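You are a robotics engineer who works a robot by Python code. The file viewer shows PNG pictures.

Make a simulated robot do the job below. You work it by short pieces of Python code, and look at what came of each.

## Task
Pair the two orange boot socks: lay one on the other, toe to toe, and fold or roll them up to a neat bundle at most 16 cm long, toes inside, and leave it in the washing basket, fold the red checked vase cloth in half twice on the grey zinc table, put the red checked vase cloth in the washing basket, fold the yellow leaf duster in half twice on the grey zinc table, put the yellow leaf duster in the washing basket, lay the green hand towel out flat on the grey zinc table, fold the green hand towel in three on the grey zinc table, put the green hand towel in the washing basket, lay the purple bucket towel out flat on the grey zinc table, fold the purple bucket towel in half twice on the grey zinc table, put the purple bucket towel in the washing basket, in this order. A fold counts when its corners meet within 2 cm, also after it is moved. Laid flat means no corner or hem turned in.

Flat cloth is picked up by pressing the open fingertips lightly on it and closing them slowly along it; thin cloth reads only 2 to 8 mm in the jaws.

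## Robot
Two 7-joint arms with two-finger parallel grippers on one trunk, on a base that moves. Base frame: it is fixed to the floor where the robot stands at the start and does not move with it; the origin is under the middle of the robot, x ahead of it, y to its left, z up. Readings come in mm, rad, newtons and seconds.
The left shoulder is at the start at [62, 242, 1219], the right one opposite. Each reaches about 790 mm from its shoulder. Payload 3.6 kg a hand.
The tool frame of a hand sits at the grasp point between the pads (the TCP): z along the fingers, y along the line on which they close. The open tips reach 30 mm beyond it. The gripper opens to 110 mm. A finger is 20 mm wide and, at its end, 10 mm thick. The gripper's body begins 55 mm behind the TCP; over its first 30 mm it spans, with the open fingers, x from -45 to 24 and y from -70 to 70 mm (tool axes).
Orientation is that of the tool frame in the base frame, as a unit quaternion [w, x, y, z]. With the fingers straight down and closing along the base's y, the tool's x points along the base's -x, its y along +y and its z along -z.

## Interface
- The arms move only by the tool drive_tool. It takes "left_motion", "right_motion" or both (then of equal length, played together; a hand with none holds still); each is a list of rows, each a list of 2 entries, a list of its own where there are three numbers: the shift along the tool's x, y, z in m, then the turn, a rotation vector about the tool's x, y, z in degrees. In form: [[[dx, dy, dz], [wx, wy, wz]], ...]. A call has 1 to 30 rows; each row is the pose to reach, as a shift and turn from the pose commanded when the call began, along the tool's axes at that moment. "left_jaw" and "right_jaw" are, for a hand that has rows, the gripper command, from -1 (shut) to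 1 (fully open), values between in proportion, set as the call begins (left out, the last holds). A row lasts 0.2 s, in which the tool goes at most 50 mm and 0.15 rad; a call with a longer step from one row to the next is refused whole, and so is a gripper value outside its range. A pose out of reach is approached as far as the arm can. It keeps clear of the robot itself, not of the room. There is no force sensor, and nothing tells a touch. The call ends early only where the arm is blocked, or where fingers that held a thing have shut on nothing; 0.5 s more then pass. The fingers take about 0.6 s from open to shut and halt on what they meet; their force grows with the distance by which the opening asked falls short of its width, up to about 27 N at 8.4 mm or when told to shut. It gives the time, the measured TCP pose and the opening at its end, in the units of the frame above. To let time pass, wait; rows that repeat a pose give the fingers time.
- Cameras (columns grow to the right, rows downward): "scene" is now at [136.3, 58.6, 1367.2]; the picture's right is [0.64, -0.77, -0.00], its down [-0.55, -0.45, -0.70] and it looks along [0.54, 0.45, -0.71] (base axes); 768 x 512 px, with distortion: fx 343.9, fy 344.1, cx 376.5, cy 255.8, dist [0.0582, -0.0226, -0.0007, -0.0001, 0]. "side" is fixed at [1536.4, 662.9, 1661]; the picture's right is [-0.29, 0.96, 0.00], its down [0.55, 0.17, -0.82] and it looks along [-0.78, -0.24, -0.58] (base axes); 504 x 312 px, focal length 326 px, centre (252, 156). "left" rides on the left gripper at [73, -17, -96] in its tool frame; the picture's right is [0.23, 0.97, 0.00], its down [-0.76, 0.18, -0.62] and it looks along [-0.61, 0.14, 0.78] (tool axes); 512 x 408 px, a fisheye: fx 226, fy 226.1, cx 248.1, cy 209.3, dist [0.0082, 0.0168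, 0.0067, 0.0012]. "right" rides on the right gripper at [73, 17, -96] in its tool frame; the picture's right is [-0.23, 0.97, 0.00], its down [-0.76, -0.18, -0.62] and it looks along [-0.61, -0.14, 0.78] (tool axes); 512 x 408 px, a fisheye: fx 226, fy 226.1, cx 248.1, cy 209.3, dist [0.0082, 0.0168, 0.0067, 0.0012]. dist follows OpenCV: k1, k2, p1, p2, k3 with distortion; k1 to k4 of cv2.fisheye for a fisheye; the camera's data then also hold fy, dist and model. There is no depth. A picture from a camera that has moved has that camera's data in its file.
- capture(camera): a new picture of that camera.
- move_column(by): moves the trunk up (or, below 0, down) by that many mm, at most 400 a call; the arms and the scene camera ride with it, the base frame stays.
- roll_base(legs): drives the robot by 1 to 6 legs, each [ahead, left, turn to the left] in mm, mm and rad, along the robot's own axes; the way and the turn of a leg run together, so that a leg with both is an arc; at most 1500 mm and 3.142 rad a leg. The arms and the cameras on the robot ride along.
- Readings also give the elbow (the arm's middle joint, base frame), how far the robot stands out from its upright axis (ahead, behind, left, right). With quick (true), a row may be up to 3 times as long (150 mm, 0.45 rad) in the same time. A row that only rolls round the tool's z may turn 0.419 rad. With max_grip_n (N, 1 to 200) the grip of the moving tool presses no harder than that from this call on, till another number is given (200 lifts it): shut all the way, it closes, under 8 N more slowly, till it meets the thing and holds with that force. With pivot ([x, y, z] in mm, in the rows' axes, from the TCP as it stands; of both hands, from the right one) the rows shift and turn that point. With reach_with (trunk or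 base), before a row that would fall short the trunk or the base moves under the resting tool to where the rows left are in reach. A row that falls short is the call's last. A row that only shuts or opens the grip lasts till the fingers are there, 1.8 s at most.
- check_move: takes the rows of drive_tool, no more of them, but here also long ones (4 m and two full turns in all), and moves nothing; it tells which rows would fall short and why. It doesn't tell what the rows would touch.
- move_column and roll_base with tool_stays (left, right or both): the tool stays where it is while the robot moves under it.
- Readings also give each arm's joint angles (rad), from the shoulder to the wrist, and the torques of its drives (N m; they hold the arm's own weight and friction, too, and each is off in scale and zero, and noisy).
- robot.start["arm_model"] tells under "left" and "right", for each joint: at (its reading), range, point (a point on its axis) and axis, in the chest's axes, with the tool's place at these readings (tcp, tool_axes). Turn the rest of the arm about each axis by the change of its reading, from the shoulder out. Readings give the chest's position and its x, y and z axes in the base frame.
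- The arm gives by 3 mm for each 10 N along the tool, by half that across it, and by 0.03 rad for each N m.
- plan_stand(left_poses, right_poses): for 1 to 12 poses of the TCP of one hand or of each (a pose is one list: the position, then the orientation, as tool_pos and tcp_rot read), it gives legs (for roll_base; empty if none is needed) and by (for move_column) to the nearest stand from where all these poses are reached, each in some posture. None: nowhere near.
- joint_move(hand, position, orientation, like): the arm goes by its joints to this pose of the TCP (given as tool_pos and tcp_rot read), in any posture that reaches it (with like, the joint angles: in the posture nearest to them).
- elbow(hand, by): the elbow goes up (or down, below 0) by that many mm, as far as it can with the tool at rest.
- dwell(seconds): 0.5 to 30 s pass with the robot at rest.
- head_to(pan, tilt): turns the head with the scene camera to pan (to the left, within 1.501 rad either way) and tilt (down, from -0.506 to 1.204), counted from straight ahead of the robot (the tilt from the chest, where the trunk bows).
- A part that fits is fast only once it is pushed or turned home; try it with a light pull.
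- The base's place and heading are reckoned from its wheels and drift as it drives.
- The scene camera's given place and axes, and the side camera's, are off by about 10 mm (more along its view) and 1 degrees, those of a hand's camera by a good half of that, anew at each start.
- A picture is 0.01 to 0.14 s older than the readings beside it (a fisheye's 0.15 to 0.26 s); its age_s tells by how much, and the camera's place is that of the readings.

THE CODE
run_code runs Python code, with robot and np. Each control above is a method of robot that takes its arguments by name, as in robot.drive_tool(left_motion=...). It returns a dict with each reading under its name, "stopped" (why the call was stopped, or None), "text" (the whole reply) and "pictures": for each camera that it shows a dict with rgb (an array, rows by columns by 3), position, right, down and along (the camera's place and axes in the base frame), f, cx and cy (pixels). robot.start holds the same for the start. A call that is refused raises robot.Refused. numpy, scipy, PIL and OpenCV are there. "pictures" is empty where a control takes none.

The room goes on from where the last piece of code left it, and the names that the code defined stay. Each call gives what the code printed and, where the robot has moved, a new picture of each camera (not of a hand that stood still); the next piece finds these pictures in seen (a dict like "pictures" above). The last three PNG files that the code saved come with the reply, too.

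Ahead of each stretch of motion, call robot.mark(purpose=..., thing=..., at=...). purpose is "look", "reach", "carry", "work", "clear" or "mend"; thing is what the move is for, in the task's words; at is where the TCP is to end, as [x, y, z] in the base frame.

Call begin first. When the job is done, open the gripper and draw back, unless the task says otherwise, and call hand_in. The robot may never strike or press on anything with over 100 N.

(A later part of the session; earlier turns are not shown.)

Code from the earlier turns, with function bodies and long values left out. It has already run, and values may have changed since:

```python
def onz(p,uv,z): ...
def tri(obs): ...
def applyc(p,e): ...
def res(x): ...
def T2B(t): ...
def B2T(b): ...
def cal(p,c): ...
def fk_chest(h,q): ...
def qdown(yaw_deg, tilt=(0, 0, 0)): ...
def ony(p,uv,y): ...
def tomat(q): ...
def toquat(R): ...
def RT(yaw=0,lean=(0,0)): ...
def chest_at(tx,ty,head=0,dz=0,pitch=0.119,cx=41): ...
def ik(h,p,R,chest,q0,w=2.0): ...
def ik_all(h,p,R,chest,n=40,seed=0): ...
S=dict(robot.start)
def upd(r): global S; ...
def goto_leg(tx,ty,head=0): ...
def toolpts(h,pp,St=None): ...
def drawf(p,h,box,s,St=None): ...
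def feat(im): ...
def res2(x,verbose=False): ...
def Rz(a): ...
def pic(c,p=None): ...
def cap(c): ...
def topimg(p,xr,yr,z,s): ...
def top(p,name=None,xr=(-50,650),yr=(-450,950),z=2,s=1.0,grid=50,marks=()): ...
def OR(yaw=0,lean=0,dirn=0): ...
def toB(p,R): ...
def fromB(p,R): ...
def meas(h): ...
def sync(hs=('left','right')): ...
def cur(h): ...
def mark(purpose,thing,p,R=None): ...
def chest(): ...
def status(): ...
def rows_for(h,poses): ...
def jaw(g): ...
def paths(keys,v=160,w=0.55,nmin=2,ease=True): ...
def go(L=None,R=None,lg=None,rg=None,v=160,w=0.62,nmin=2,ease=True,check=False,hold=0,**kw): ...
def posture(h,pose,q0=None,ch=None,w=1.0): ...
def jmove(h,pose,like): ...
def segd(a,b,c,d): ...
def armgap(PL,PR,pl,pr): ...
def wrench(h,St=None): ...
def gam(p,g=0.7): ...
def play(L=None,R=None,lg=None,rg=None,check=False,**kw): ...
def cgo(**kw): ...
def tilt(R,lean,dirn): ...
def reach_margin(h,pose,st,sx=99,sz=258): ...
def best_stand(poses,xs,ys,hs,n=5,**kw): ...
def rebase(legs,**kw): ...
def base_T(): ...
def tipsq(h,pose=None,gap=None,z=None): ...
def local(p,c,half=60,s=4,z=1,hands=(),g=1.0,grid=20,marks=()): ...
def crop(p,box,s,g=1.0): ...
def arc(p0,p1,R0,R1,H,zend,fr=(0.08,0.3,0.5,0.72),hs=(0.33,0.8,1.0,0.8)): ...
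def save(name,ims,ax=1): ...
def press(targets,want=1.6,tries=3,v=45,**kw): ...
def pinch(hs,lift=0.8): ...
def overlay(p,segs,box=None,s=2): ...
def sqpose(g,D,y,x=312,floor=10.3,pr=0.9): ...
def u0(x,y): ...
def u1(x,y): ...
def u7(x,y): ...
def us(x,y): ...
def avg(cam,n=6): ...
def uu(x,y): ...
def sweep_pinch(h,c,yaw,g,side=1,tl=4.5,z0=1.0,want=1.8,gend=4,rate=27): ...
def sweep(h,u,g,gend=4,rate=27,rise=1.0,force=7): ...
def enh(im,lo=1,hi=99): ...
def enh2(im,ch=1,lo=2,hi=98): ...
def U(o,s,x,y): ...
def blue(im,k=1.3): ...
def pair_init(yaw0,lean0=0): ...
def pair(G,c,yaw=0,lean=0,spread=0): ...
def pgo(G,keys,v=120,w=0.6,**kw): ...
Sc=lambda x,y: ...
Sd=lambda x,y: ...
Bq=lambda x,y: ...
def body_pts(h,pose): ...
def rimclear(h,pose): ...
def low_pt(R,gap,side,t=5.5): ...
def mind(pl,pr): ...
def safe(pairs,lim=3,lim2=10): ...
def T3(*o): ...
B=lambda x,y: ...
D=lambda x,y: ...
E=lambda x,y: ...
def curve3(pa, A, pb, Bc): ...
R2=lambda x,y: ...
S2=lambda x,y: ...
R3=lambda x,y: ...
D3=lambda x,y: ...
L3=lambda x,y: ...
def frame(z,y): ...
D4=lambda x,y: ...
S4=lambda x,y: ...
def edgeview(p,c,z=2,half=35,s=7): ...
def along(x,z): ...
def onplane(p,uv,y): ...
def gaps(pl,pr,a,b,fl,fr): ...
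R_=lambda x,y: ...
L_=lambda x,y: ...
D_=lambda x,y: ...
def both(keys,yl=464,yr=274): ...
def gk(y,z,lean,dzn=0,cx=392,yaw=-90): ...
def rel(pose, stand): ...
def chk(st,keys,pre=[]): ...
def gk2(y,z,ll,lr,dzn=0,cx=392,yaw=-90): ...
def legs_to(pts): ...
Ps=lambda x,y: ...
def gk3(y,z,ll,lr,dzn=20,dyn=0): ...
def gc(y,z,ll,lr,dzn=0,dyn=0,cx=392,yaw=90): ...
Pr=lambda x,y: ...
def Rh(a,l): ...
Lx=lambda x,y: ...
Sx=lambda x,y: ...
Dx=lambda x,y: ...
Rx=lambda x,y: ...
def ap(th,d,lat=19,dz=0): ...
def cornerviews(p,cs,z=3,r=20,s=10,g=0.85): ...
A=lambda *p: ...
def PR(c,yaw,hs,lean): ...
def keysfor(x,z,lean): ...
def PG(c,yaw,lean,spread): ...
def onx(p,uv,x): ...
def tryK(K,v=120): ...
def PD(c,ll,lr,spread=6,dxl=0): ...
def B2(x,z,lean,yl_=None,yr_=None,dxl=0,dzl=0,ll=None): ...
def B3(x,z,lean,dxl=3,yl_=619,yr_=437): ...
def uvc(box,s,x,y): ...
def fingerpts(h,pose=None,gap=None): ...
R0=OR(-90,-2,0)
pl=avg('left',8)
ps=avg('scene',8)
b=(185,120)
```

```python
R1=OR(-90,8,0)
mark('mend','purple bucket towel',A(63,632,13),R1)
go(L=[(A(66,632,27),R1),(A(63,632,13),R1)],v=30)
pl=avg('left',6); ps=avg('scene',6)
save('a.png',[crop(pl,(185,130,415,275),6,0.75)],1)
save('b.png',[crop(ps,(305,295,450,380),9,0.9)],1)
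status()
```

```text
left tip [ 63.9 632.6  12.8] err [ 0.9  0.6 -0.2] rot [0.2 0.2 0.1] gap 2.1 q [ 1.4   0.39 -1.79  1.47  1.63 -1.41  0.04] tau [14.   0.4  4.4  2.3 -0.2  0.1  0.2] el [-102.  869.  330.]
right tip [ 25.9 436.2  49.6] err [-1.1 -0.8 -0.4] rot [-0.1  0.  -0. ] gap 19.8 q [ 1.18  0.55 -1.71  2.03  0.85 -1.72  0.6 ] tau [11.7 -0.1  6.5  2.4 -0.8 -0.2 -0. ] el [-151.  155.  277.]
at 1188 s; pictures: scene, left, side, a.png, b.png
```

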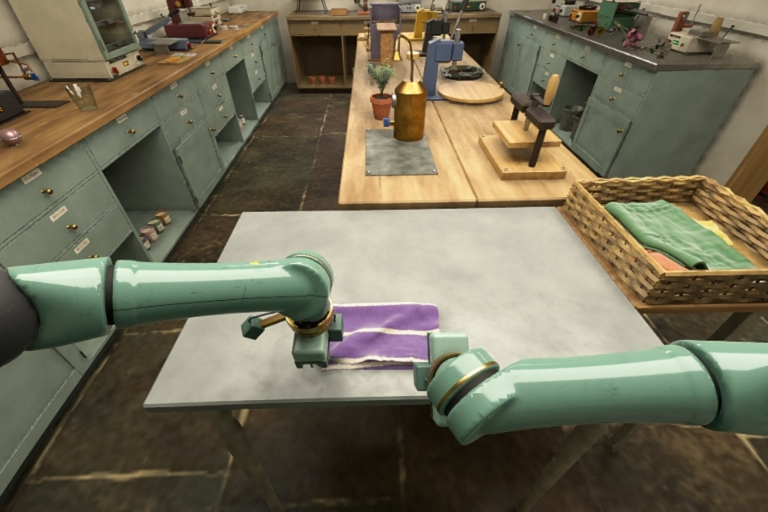

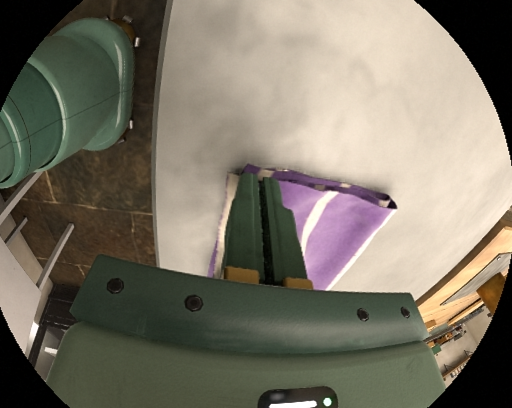

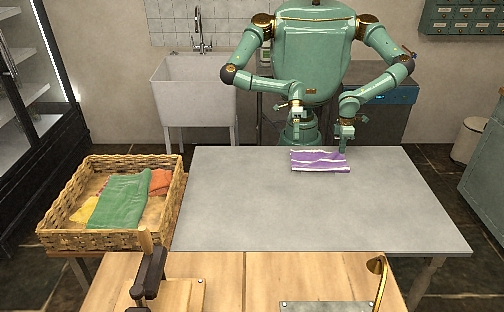

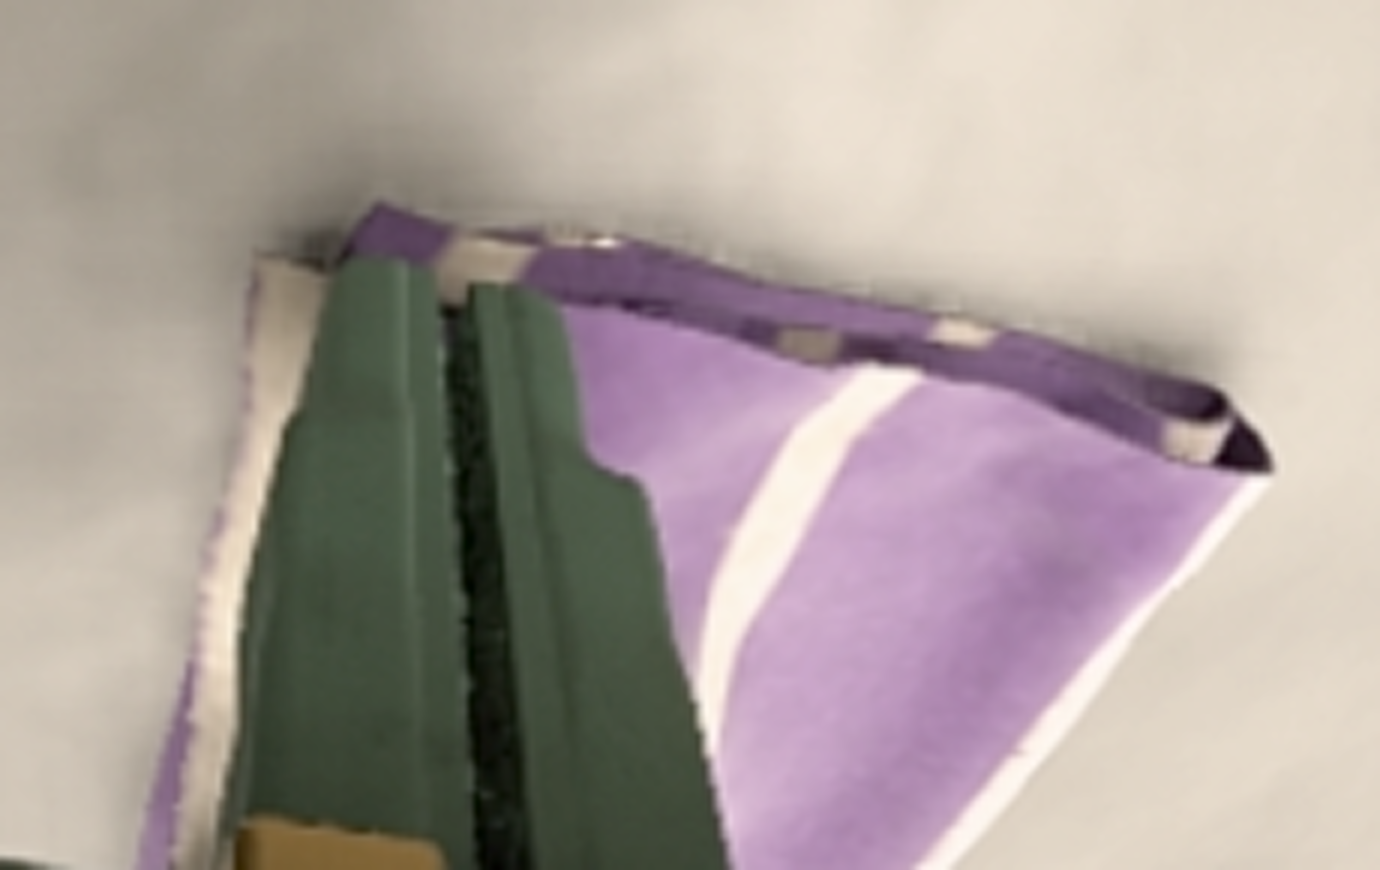

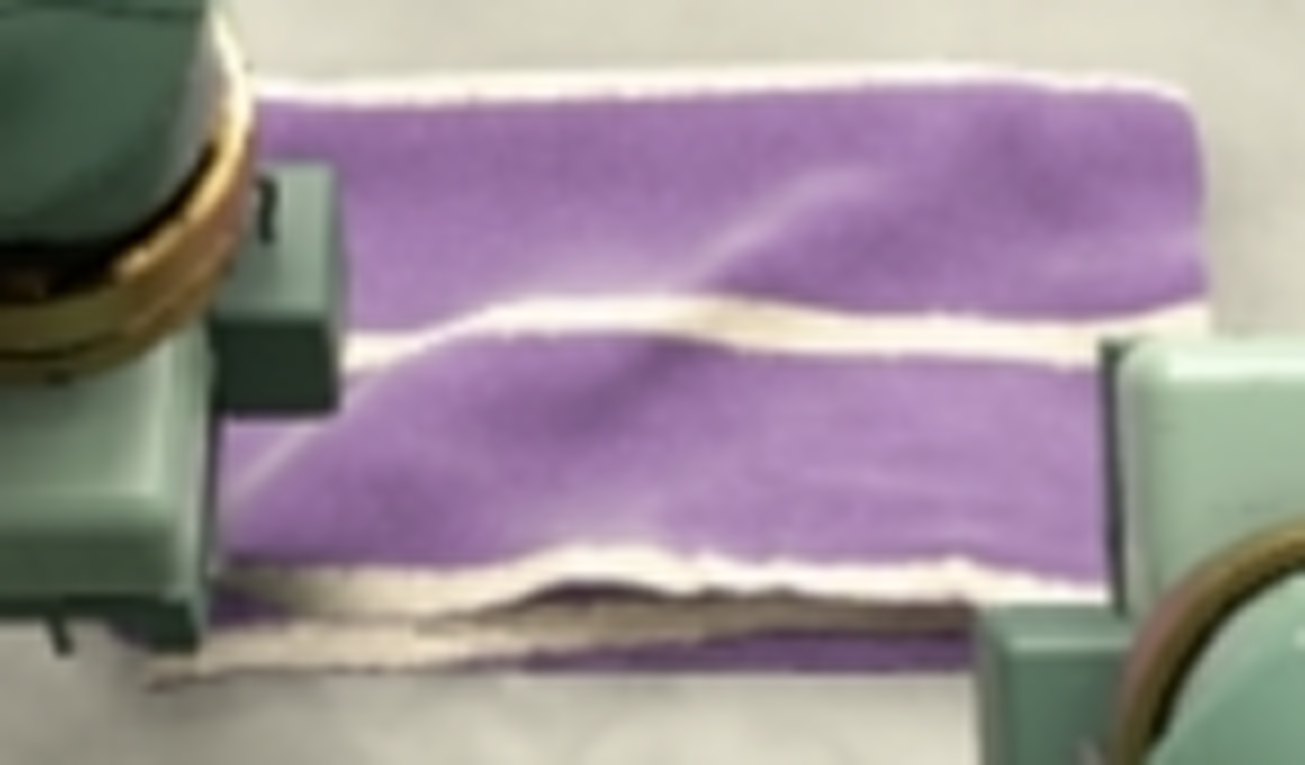

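```python
b=(185,130)
for n,q in {'B-':(255,252),'B+':(380,200),'inner loop':(1228,410),'outer loop':(1273,470),'B+ mid stripe':(935,320),'T- mid stripe':(865,365),'B- mid stripe':(782,328)}.items():
    print(n,[onz(pl,[uvc(b,6,*q)],z)[0].round(1).tolist() for z in (3,6,9,12,16)])
```

```text
B- [[47.1, 635.5, 3.0], [46.6, 637.1, 6.0], [46.1, 638.8, 9.0], [45.6, 640.5, 12.0], [45.0, 642.8, 16.0]]
B+ [[58.8, 643.7, 3.0], [58.0, 645.2, 6.0], [57.2, 646.7, 9.0], [56.5, 648.2, 12.0], [55.5, 650.2, 16.0]]
inner loop [[191.8, 636.5, 3.0], [187.9, 638.2, 6.0], [183.9, 639.8, 9.0], [179.9, 641.5, 12.0], [174.6, 643.7, 16.0]]
outer loop [[211.2, 627.4, 3.0], [206.8, 629.3, 6.0], [202.4, 631.2, 9.0], [197.9, 633.1, 12.0], [192.0, 635.6, 16.0]]
B+ mid stripe [[131.1, 641.0, 3.0], [128.6, 642.6, 6.0], [126.1, 644.1, 9.0], [123.6, 645.7, 12.0], [120.2, 647.8, 16.0]]
T- mid stripe [[124.3, 632.8, 3.0], [121.9, 634.6, 6.0], [119.6, 636.4, 9.0], [117.3, 638.1, 12.0], [114.1, 640.5, 16.0]]
B- mid stripe [[110.5, 636.0, 3.0], [108.4, 637.7, 6.0], [106.4, 639.4, 9.0], [104.4, 641.1, 12.0], [101.7, 643.3, 16.0]]
at 1188 s; pictures: none, as the robot has not moved
```

```python
go(L=[(A(54,633,13.5),R1)],v=25)
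mark('clear','purple bucket towel',A(51,633,30),OR(-90,2,0))
go(L=[(A(52.5,633,15),R1),(A(51,633,30),OR(-90,2,0))],lg=32,v=[5,40])
status()
pl=avg('left',8); ps=avg('scene',8); pd=avg('side',8)
save('a.png',[crop(pl,(185,130,415,275),7,0.75)],1)
save('b.png',[crop(ps,(305,295,450,380),9,0.9)],1)
```

```text
left tip [ 52.2 633.8  29.4] err [ 1.2  0.8 -0.6] rot [ 0.2  0.  -0. ] gap 32.2 q [ 1.44  0.39 -1.77  1.46  1.8  -1.5   0.  ] tau [14.1 -0.   4.2  1.3 -0.   0.   0. ] el [-100.  868.  340.]
right tip [ 25.9 436.2  49.5] err [-1.1 -0.8 -0.5] rot [-0.1  0.  -0. ] gap 19.8 q [ 1.18  0.55 -1.71  2.03  0.85 -1.72  0.6 ] tau [11.7  0.1  6.8  2.6 -0.7 -0.3 -0. ] el [-151.  155.  277.]
at 1191 s; pictures: scene, left, side, a.png, b.png
```

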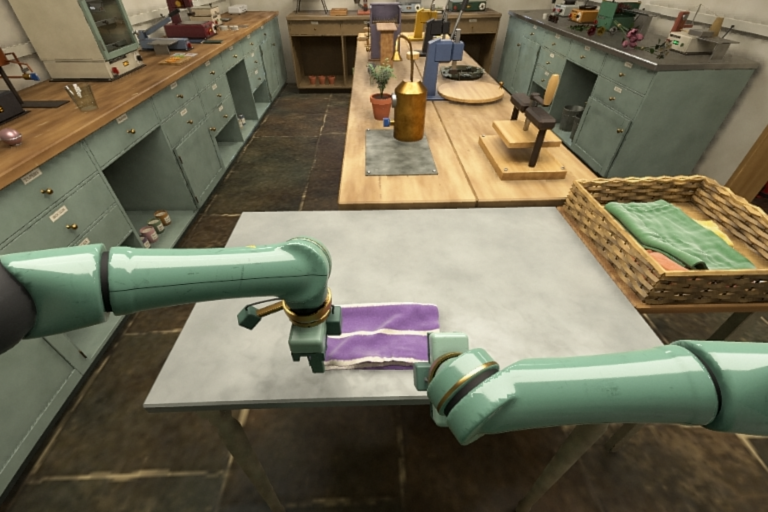

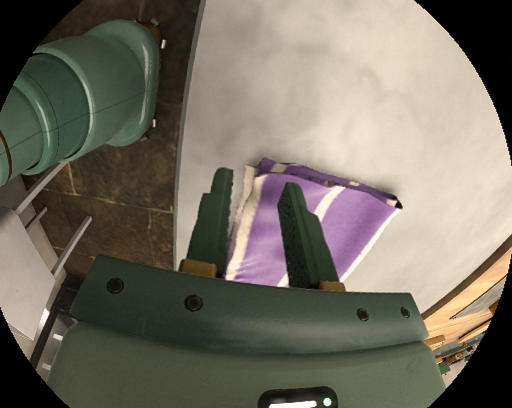

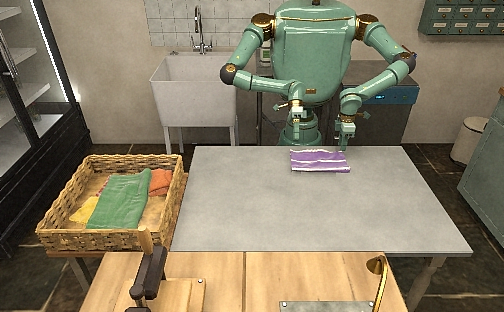

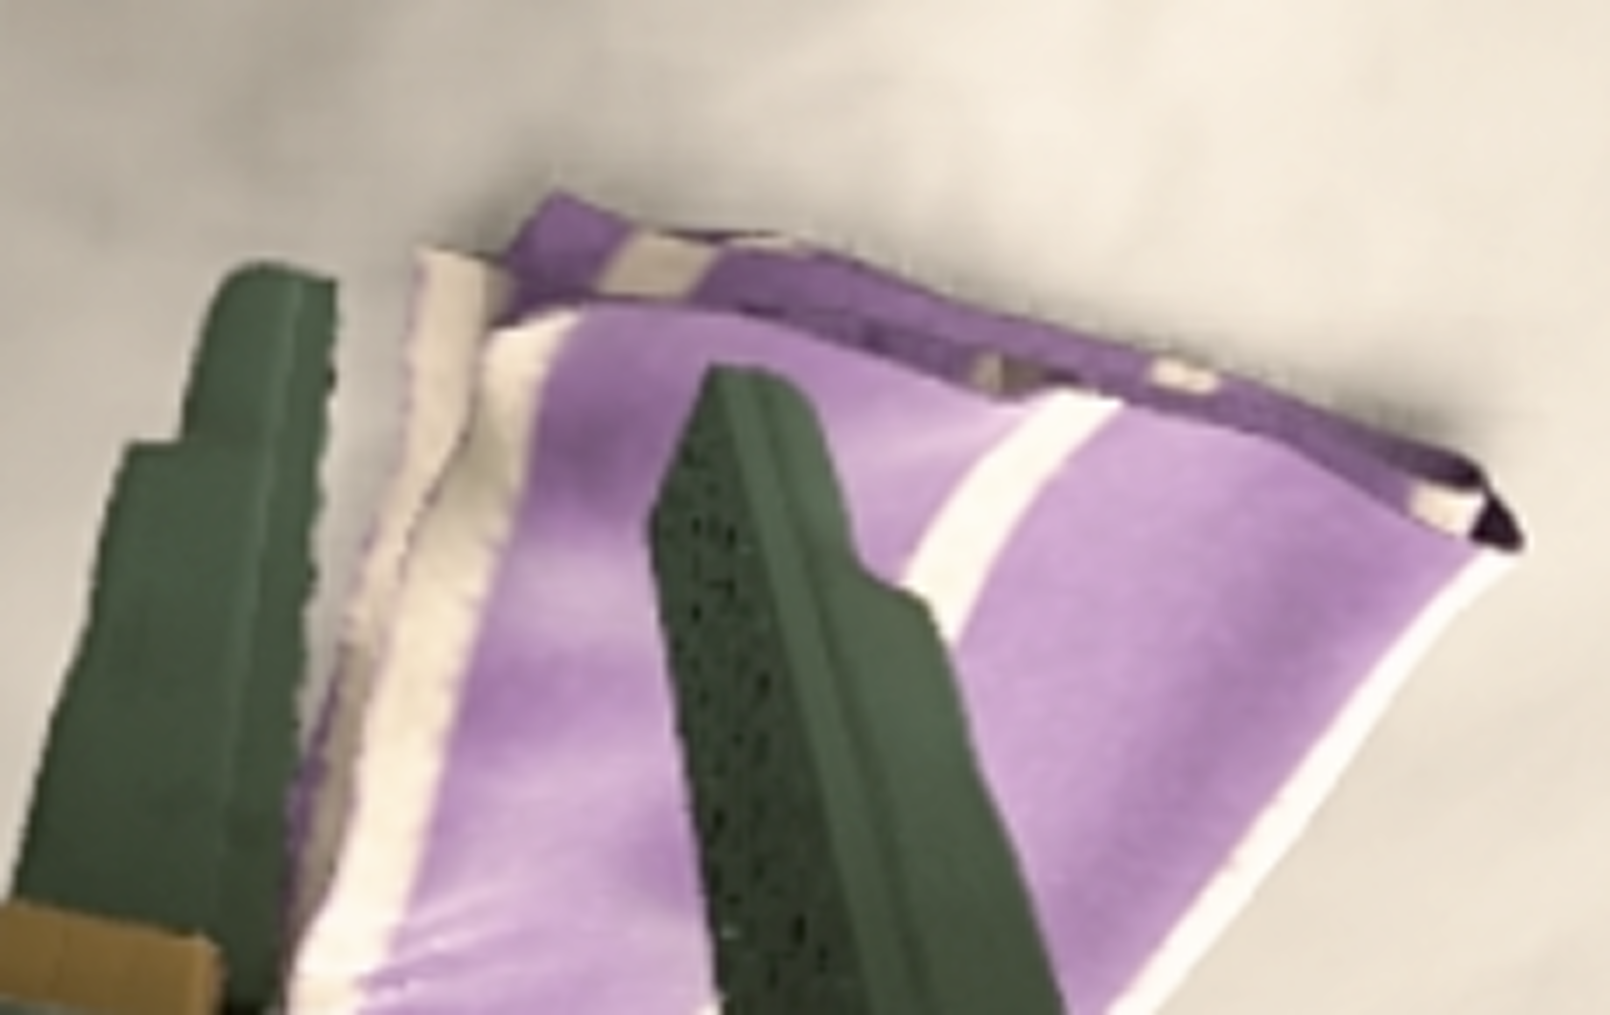

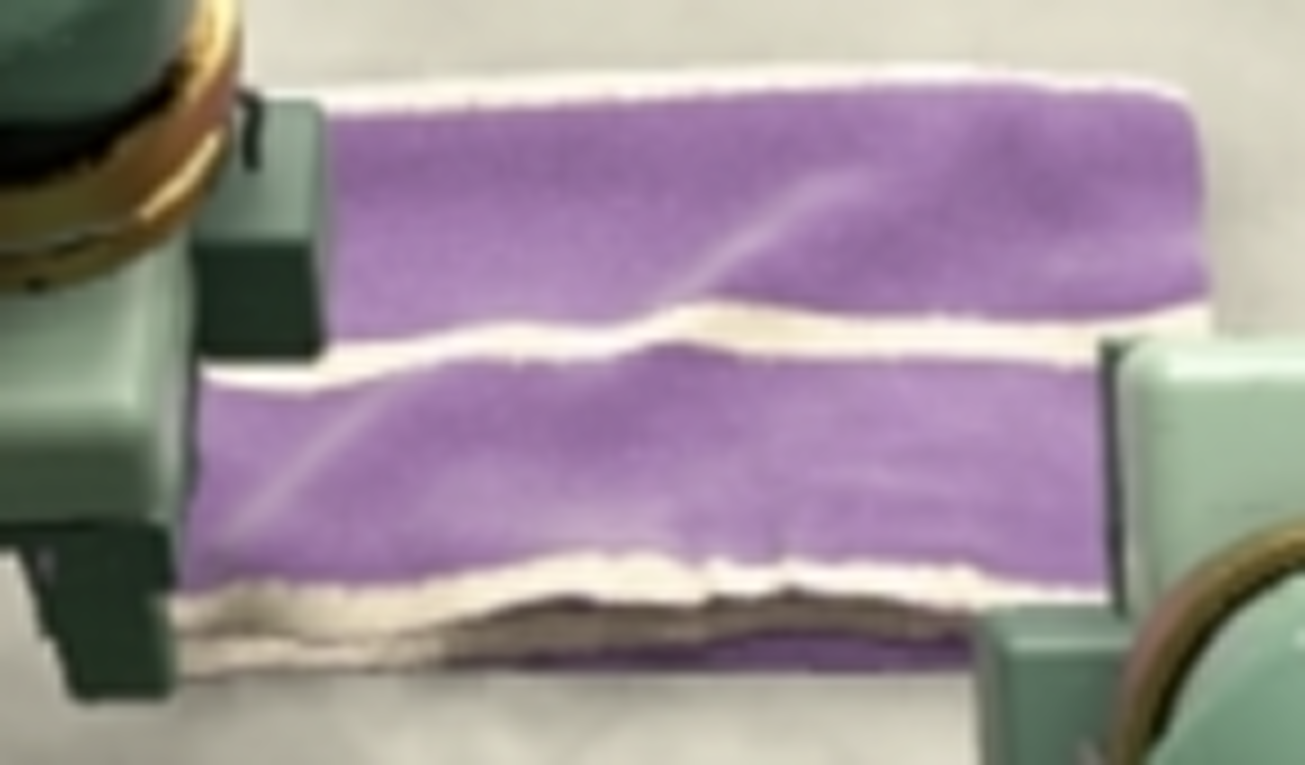

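```python
b=(185,130)
for n,q in {'B-':(418,245),'T-':(487,335),'B+':(558,190),'T+stripe0':(730,238),'inner loop':(1483,480),'outer loop':(1525,545),'T- mid stripe':(1050,392),'B- mid stripe':(985,355)}.items():
    print(n,[onz(pl,[uvc(b,7,*q)],z)[0].round(1).tolist() for z in (3,6,9,12,16)])
pl2=pl
Ra=OR(-90,7,0)
mark('mend','purple bucket towel',A(55,631,4.6),Ra)
go(L=[(A(54.5,630.5,4.6),Ra)],v=35,lg=31)
status()
pl=avg('left',8)
save('a.png',[crop(pl,(185,130,415,275),7,0.75)],1)
```

```text
B- [[46.7, 634.4, 3.0], [46.3, 635.9, 6.0], [45.9, 637.4, 9.0], [45.5, 638.9, 12.0], [44.9, 640.9, 16.0]]
T- [[56.2, 625.5, 3.0], [55.6, 627.2, 6.0], [55.0, 628.9, 9.0], [54.4, 630.6, 12.0], [53.6, 632.9, 16.0]]
B+ [[58.9, 643.6, 3.0], [58.3, 644.9, 6.0], [57.6, 646.3, 9.0], [57.0, 647.6, 12.0], [56.1, 649.3, 16.0]]
T+stripe0 [[77.8, 642.6, 3.0], [76.8, 643.9, 6.0], [75.7, 645.3, 9.0], [74.7, 646.6, 12.0], [73.3, 648.4, 16.0]]
inner loop [[191.6, 637.5, 3.0], [188.2, 638.9, 6.0], [184.8, 640.4, 9.0], [181.4, 641.8, 12.0], [176.9, 643.7, 16.0]]
outer loop [[207.3, 629.6, 3.0], [203.6, 631.2, 6.0], [199.9, 632.8, 9.0], [196.1, 634.4, 12.0], [191.1, 636.5, 16.0]]
T- mid stripe [[121.2, 633.6, 3.0], [119.2, 635.1, 6.0], [117.3, 636.6, 9.0], [115.3, 638.2, 12.0], [112.7, 640.2, 16.0]]
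B- mid stripe [[111.1, 636.2, 3.0], [109.4, 637.6, 6.0], [107.7, 639.1, 9.0], [105.9, 640.6, 12.0], [103.6, 642.5, 16.0]]
left tip [ 55.3 631.    4.4] err [ 0.8  0.5 -0.2] rot [ 0.2  0.3 -0. ] gap 32.2 q [ 1.39  0.38 -1.79  1.47  1.63 -1.42  0.04] tau [14.3  0.7  4.4  1.9 -0.1  0.   0.2] el [-104.  867.  324.]
right tip [ 25.7 436.2  49.7] err [-1.3 -0.8 -0.3] rot [-0.1  0.  -0. ] gap 19.8 q [ 1.18  0.55 -1.71  2.03  0.85 -1.72  0.6 ] tau [11.6 -0.2  6.5  2.6 -0.7 -0.2 -0. ] el [-151.  155.  277.]
at 1192 s; pictures: scene, left, side, a.png
```

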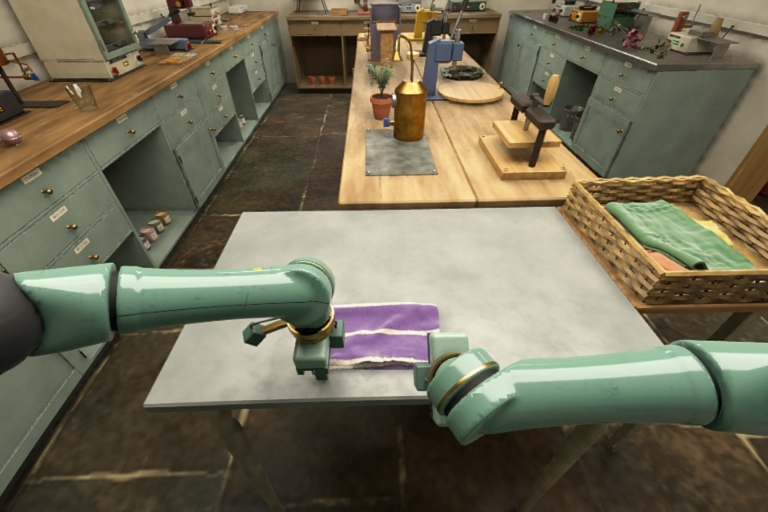

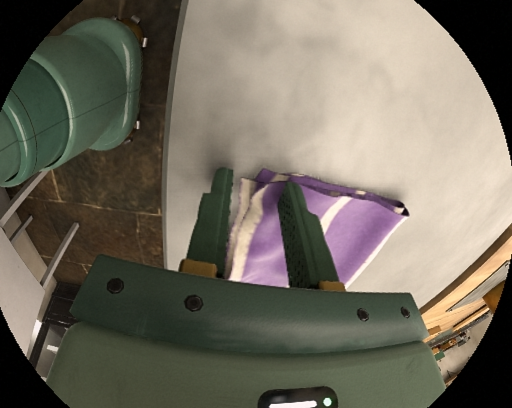

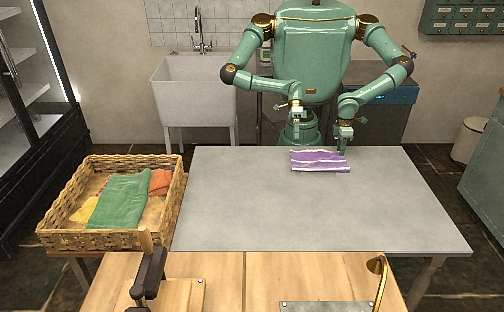

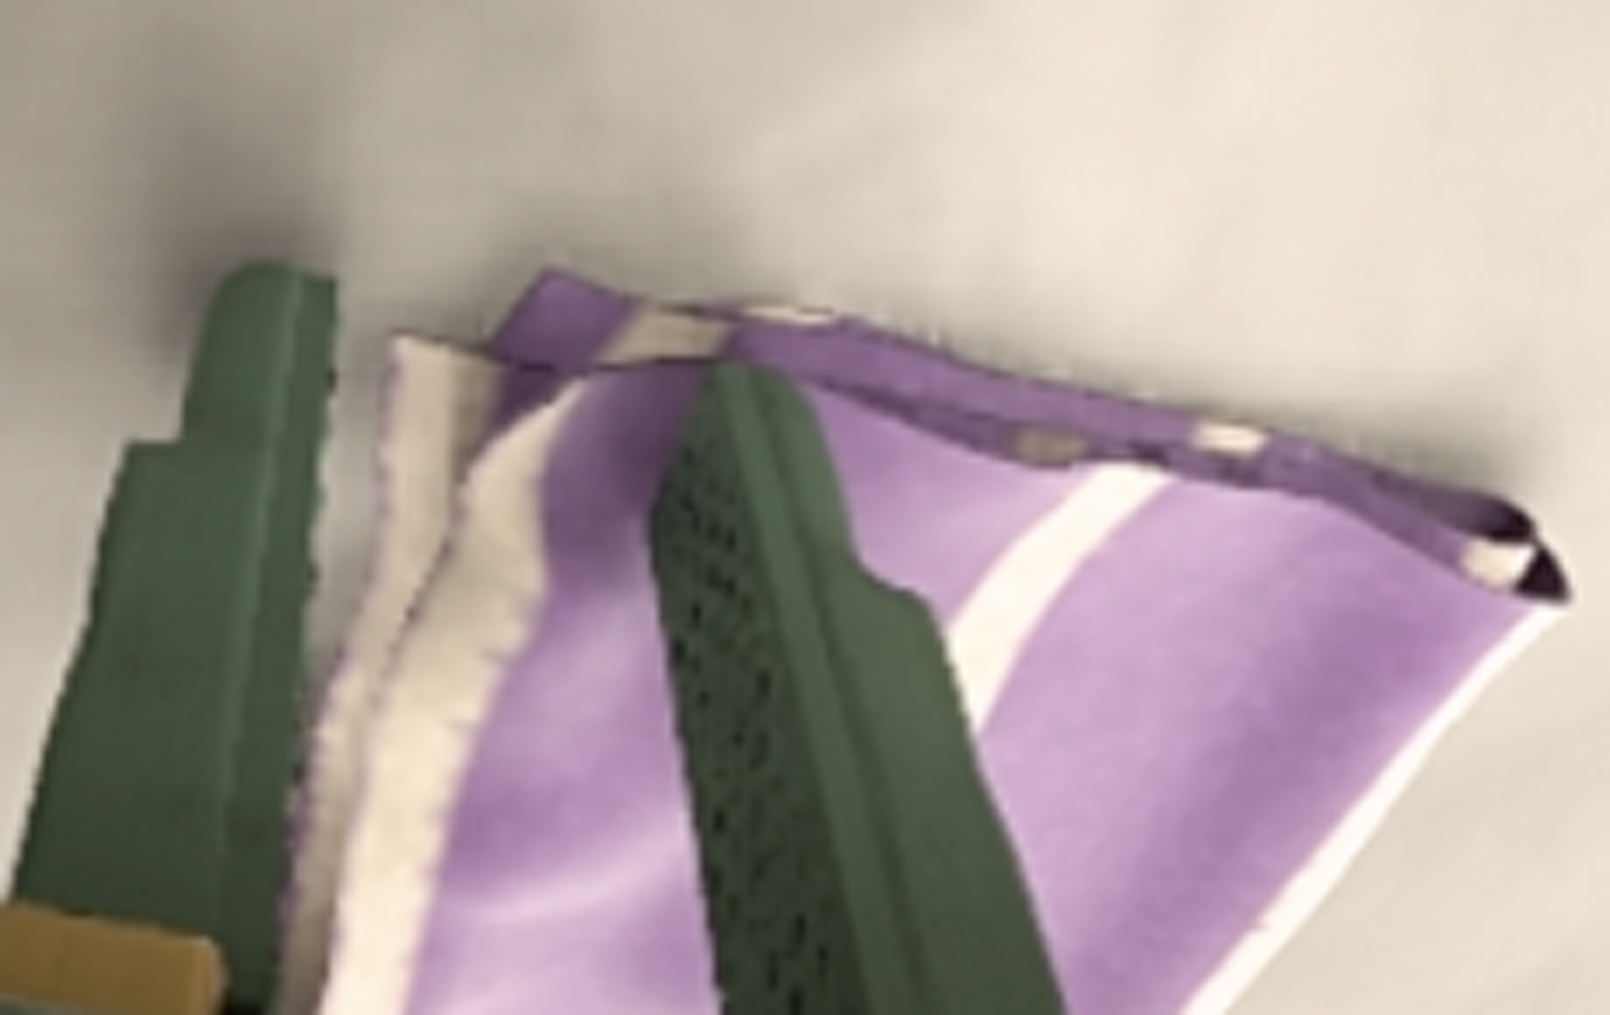

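```python
play(L=[(A(57.5,630.5,4.8),Ra),(A(60.5,630.5,5.2),Ra)],lg=22,max_grip_n=7)
status()
pl=avg('left',8)
save('a.png',[crop(pl,(205,150,325,240),12,0.7)],1)
```

```text
left tip [ 61.2 630.9   5.1] err [ 0.7  0.4 -0.1] rot [ 0.2  0.  -0. ] gap 20.3 q [ 1.39  0.38 -1.78  1.45  1.63 -1.41  0.02] tau [14.2 -0.   4.3  1.5 -0.1  0.1  0. ] el [-103.  865.  324.]
right tip [ 25.8 436.2  49.6] err [-1.2 -0.8 -0.4] rot [-0.1  0.  -0. ] gap 19.8 q [ 1.18  0.55 -1.71  2.03  0.85 -1.72  0.6 ] tau [11.3  0.   6.7  2.5 -0.8 -0.2 -0. ] el [-151.  155.  277.]
at 1193 s; pictures: scene, left, side, a.png
```

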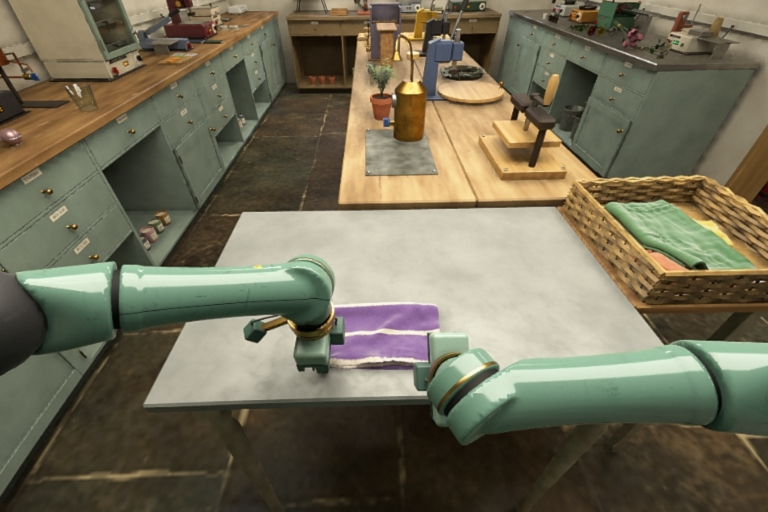

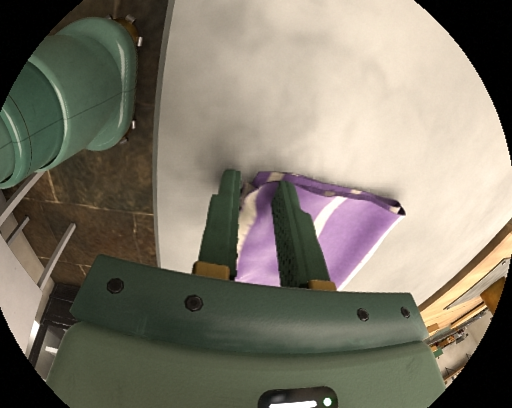

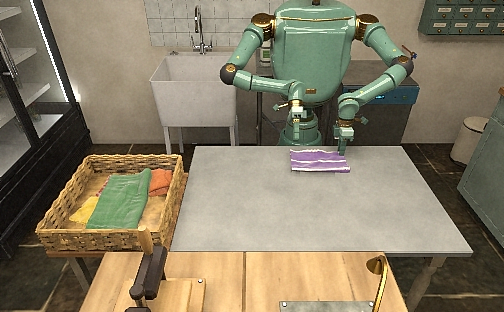

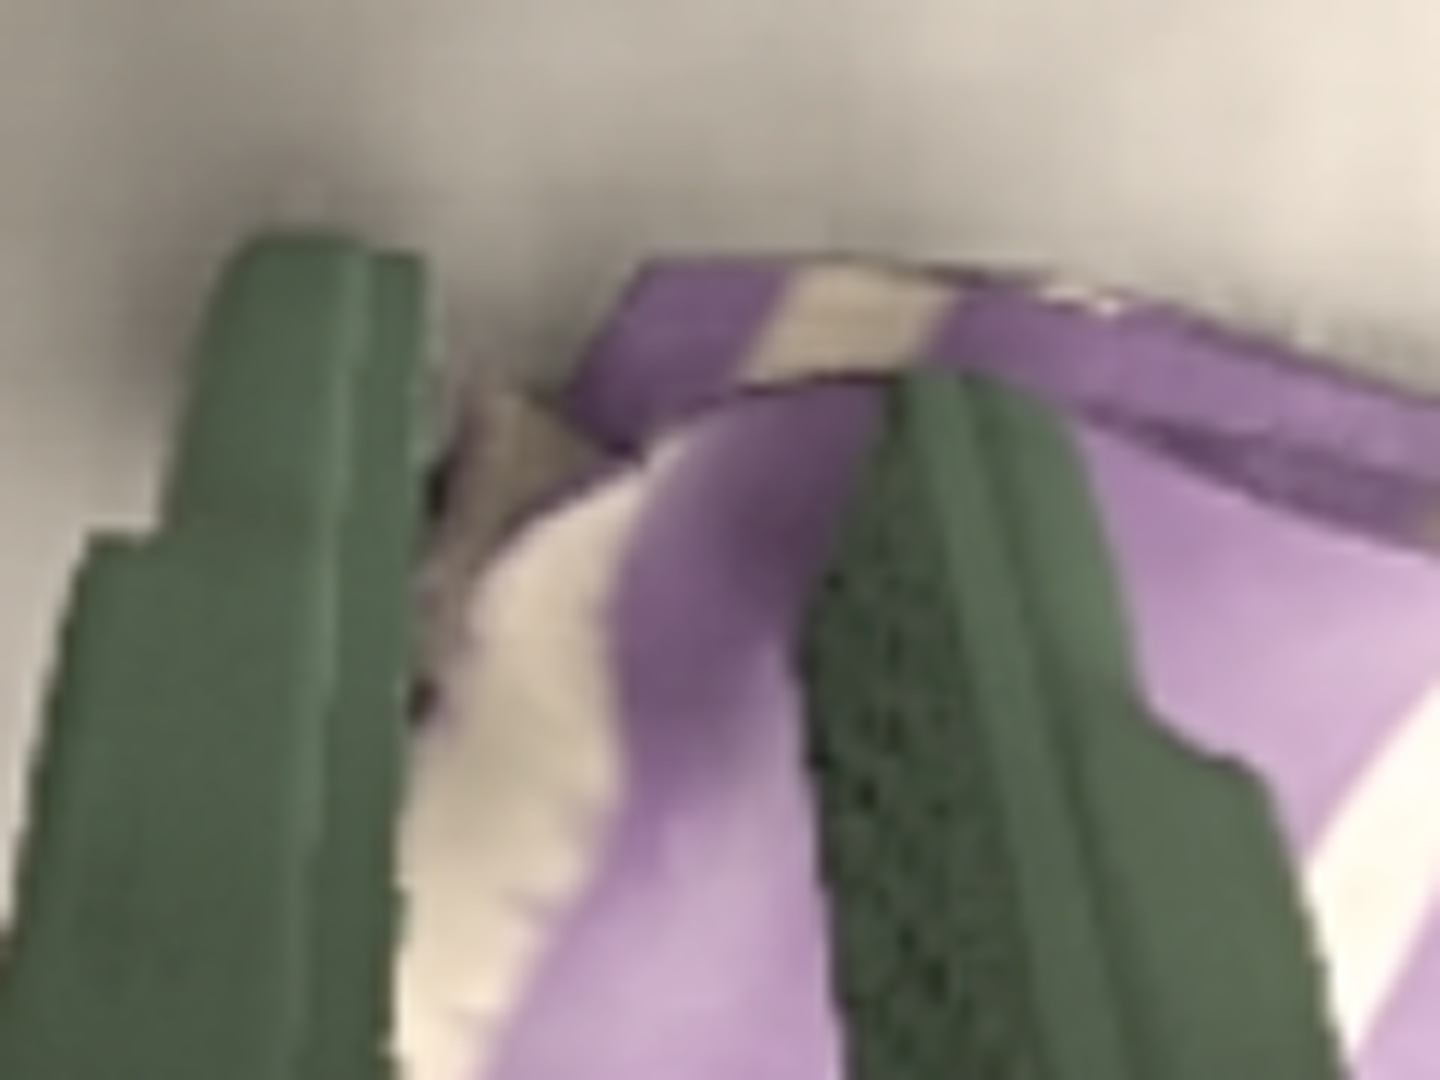

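```python
Rb=OR(-90,2,0)
play(L=[(A(60.7,630.5,7.2),Rb)])
play(L=[(A(62.5,630.5,7.6),Rb),(A(64.5,630.5,8.0),Rb)],lg=0,max_grip_n=7)
print(S['left_finger_gap'])
play(L=[(A(64.5,630.5,8.8),Rb)],lg=0,max_grip_n=22)
print(S['left_finger_gap'])
go(L=[(A(72,630,32),OR(-90,8,0))],v=50)
status()
pl=avg('left',8); ps=avg('scene',8)
save('a.png',[crop(pl,(185,120,405,265),7,0.75)],1)
save('b.png',[crop(ps,(305,295,450,380),10,0.9)],1)
```

```text
7.3
2.6
left tip [ 72.8 630.5  32.1] err [0.8 0.5 0.1] rot [0.2 0.  0.2] gap 2.6 q [ 1.45  0.38 -1.79  1.46  1.68 -1.44  0.03] tau [14.6  0.4  4.5  1.4 -0.2  0.   0.2] el [-99. 866. 342.]
right tip [ 25.9 436.2  49.6] err [-1.1 -0.8 -0.4] rot [-0.1  0.  -0. ] gap 19.8 q [ 1.18  0.55 -1.71  2.03  0.85 -1.72  0.6 ] tau [11.6 -0.   6.6  2.4 -0.8 -0.3 -0. ] el [-151.  155.  277.]
at 1196 s; pictures: scene, left, side, a.png, b.png
```

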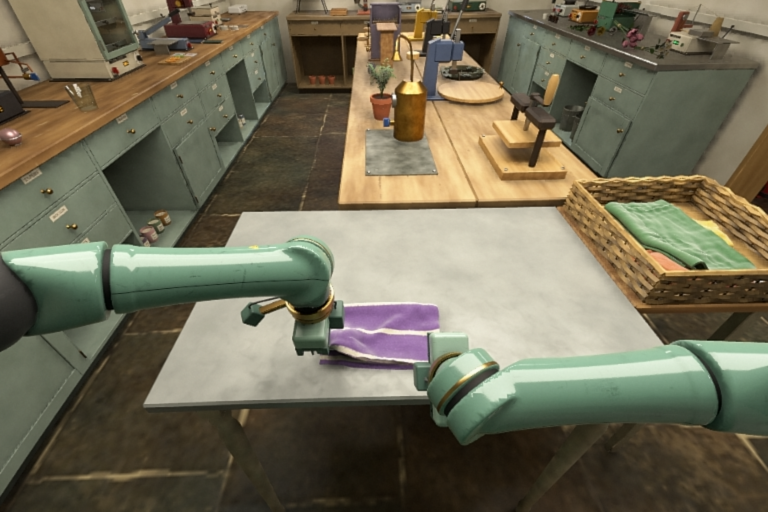

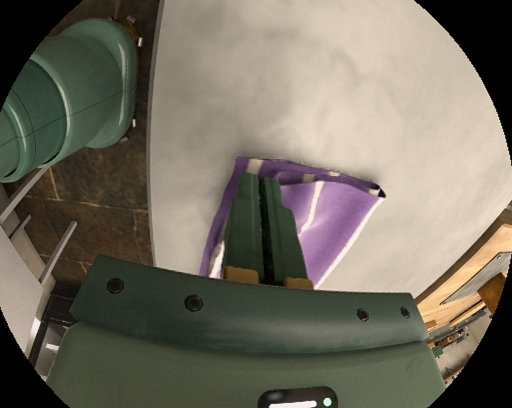

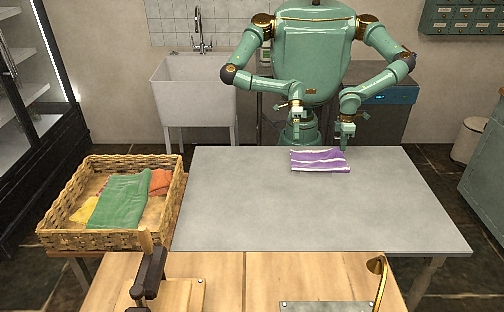

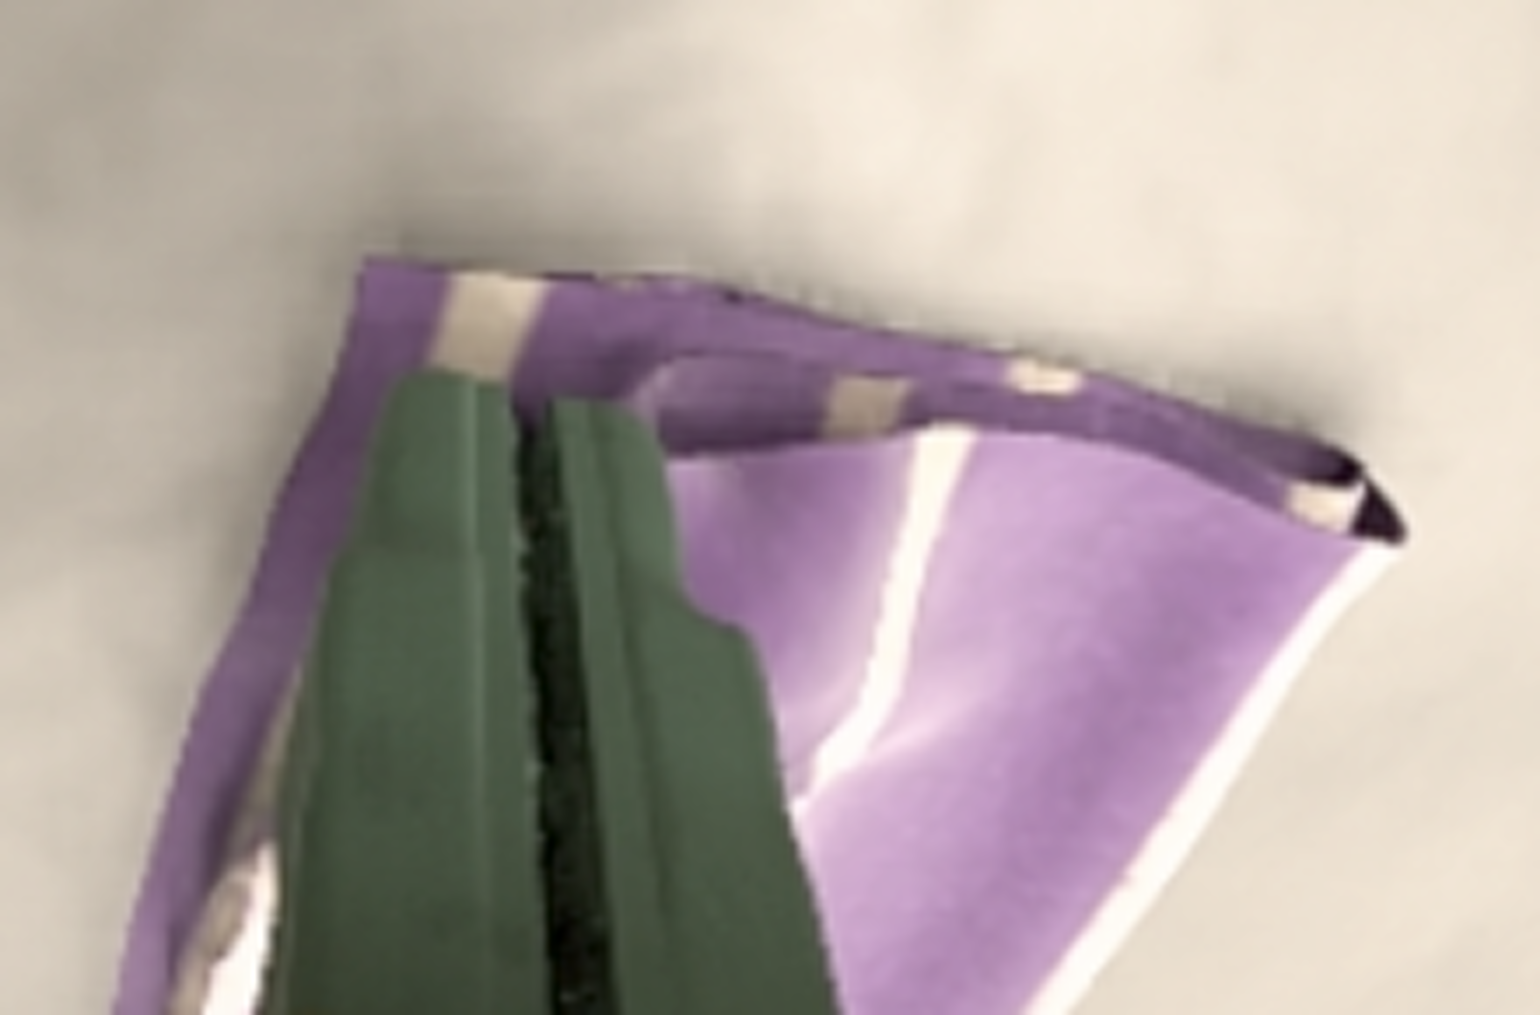

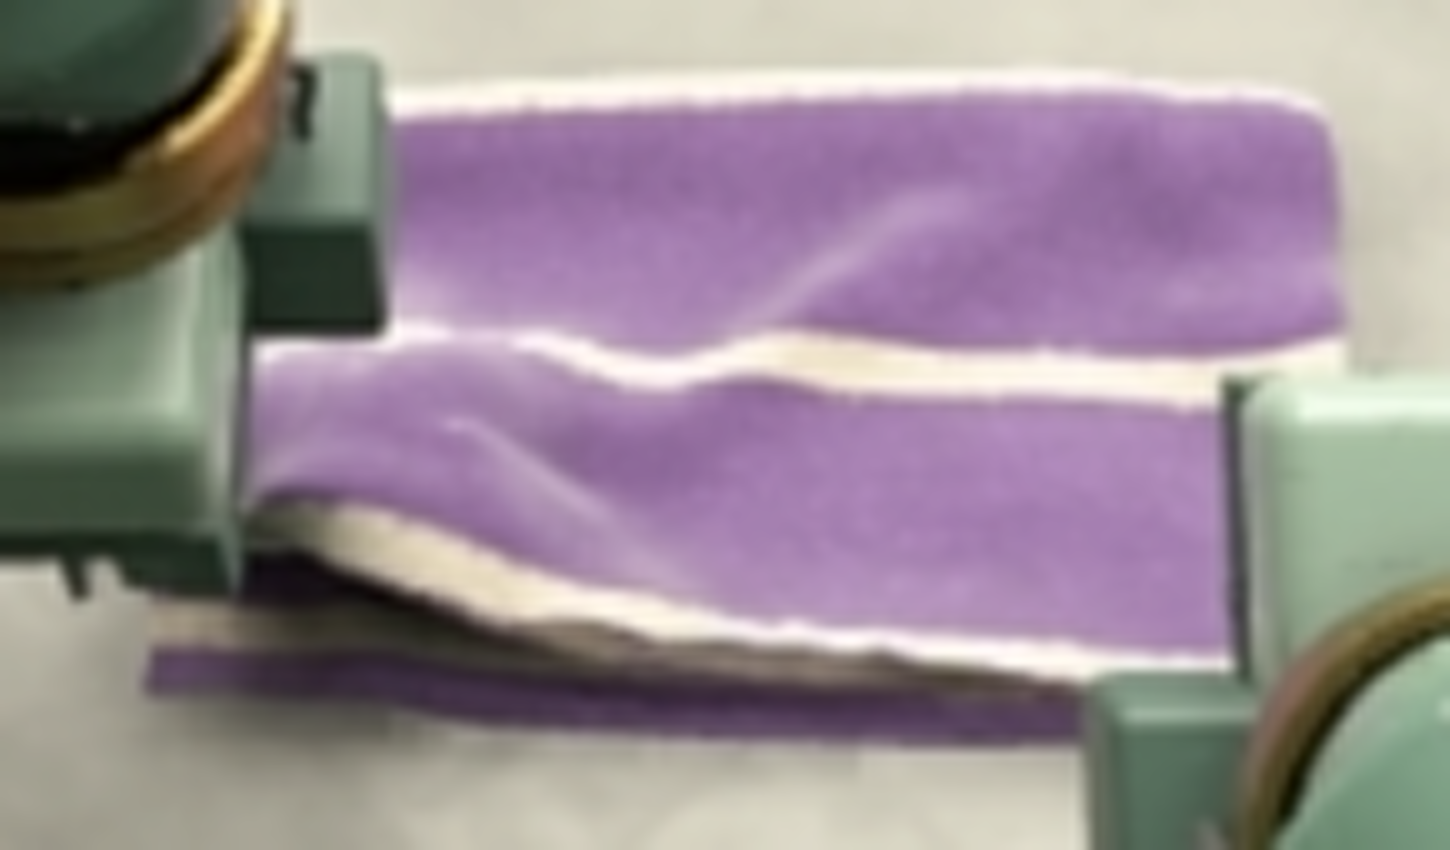

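```python
b=(185,120)
for n,q in {'B+':(362,258),'T+stripe0':(600,280),'inner loop':(1362,470),'outer loop':(1408,540),'B+ mid stripe':(1010,362)}.items():
    print(n,[onz(pl,[uvc(b,7,*q)],z)[0].round(1).tolist() for z in (3,6,9,12,16)])
Lk=[(A(92,623,62),OR(-90,8,0)),(A(125,608,90),OR(-90,8,0))]
mark('mend','purple bucket towel',*Lk[-1])
cgo(L=Lk,v=70)
status()
pl=avg('left',8); ps=avg('scene',8); pd=avg('side',8)
save('a.png',[crop(pl,(165,70,385,250),6,0.75)],1)
save('b.png',[crop(ps,(305,285,450,380),9,0.9)],1)
save('c.png',[crop(pd,(280,125,360,180),12,1.1)],1)
```

```text
B+ [[63.4, 635.6, 3.0], [62.9, 637.0, 6.0], [62.3, 638.4, 9.0], [61.7, 639.9, 12.0], [60.9, 641.8, 16.0]]
T+stripe0 [[88.4, 637.6, 3.0], [87.3, 638.9, 6.0], [86.2, 640.3, 9.0], [85.1, 641.7, 12.0], [83.7, 643.5, 16.0]]
inner loop [[203.5, 633.9, 3.0], [200.0, 635.4, 6.0], [196.5, 636.8, 9.0], [193.0, 638.3, 12.0], [188.3, 640.2, 16.0]]
outer loop [[221.0, 624.6, 3.0], [217.1, 626.3, 6.0], [213.2, 627.9, 9.0], [209.4, 629.6, 12.0], [204.2, 631.8, 16.0]]
B+ mid stripe [[140.0, 637.5, 3.0], [137.8, 638.9, 6.0], [135.6, 640.3, 9.0], [133.5, 641.7, 12.0], [130.6, 643.5, 16.0]]
left tip [125.8 608.2  89.9] err [ 0.8  0.2 -0.1] rot [0.1 0.1 0.2] gap 2.6 q [ 1.53  0.25 -1.71  1.22  1.85 -1.55 -0.1 ] tau [16.4  0.8  4.3  1.  -0.2  0.1  0.2] el [-85. 826. 367.]
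right tip [ 25.9 436.2  49.5] err [-1.1 -0.8 -0.5] rot [-0.1  0.   0.1] gap 19.8 q [ 1.18  0.55 -1.71  2.03  0.85 -1.72  0.6 ] tau [11.8  0.3  6.6  2.4 -0.8 -0.2 -0. ] el [-151.  155.  277.]
at 1198 s; pictures: scene, left, side, a.png, b.png, c.png
```

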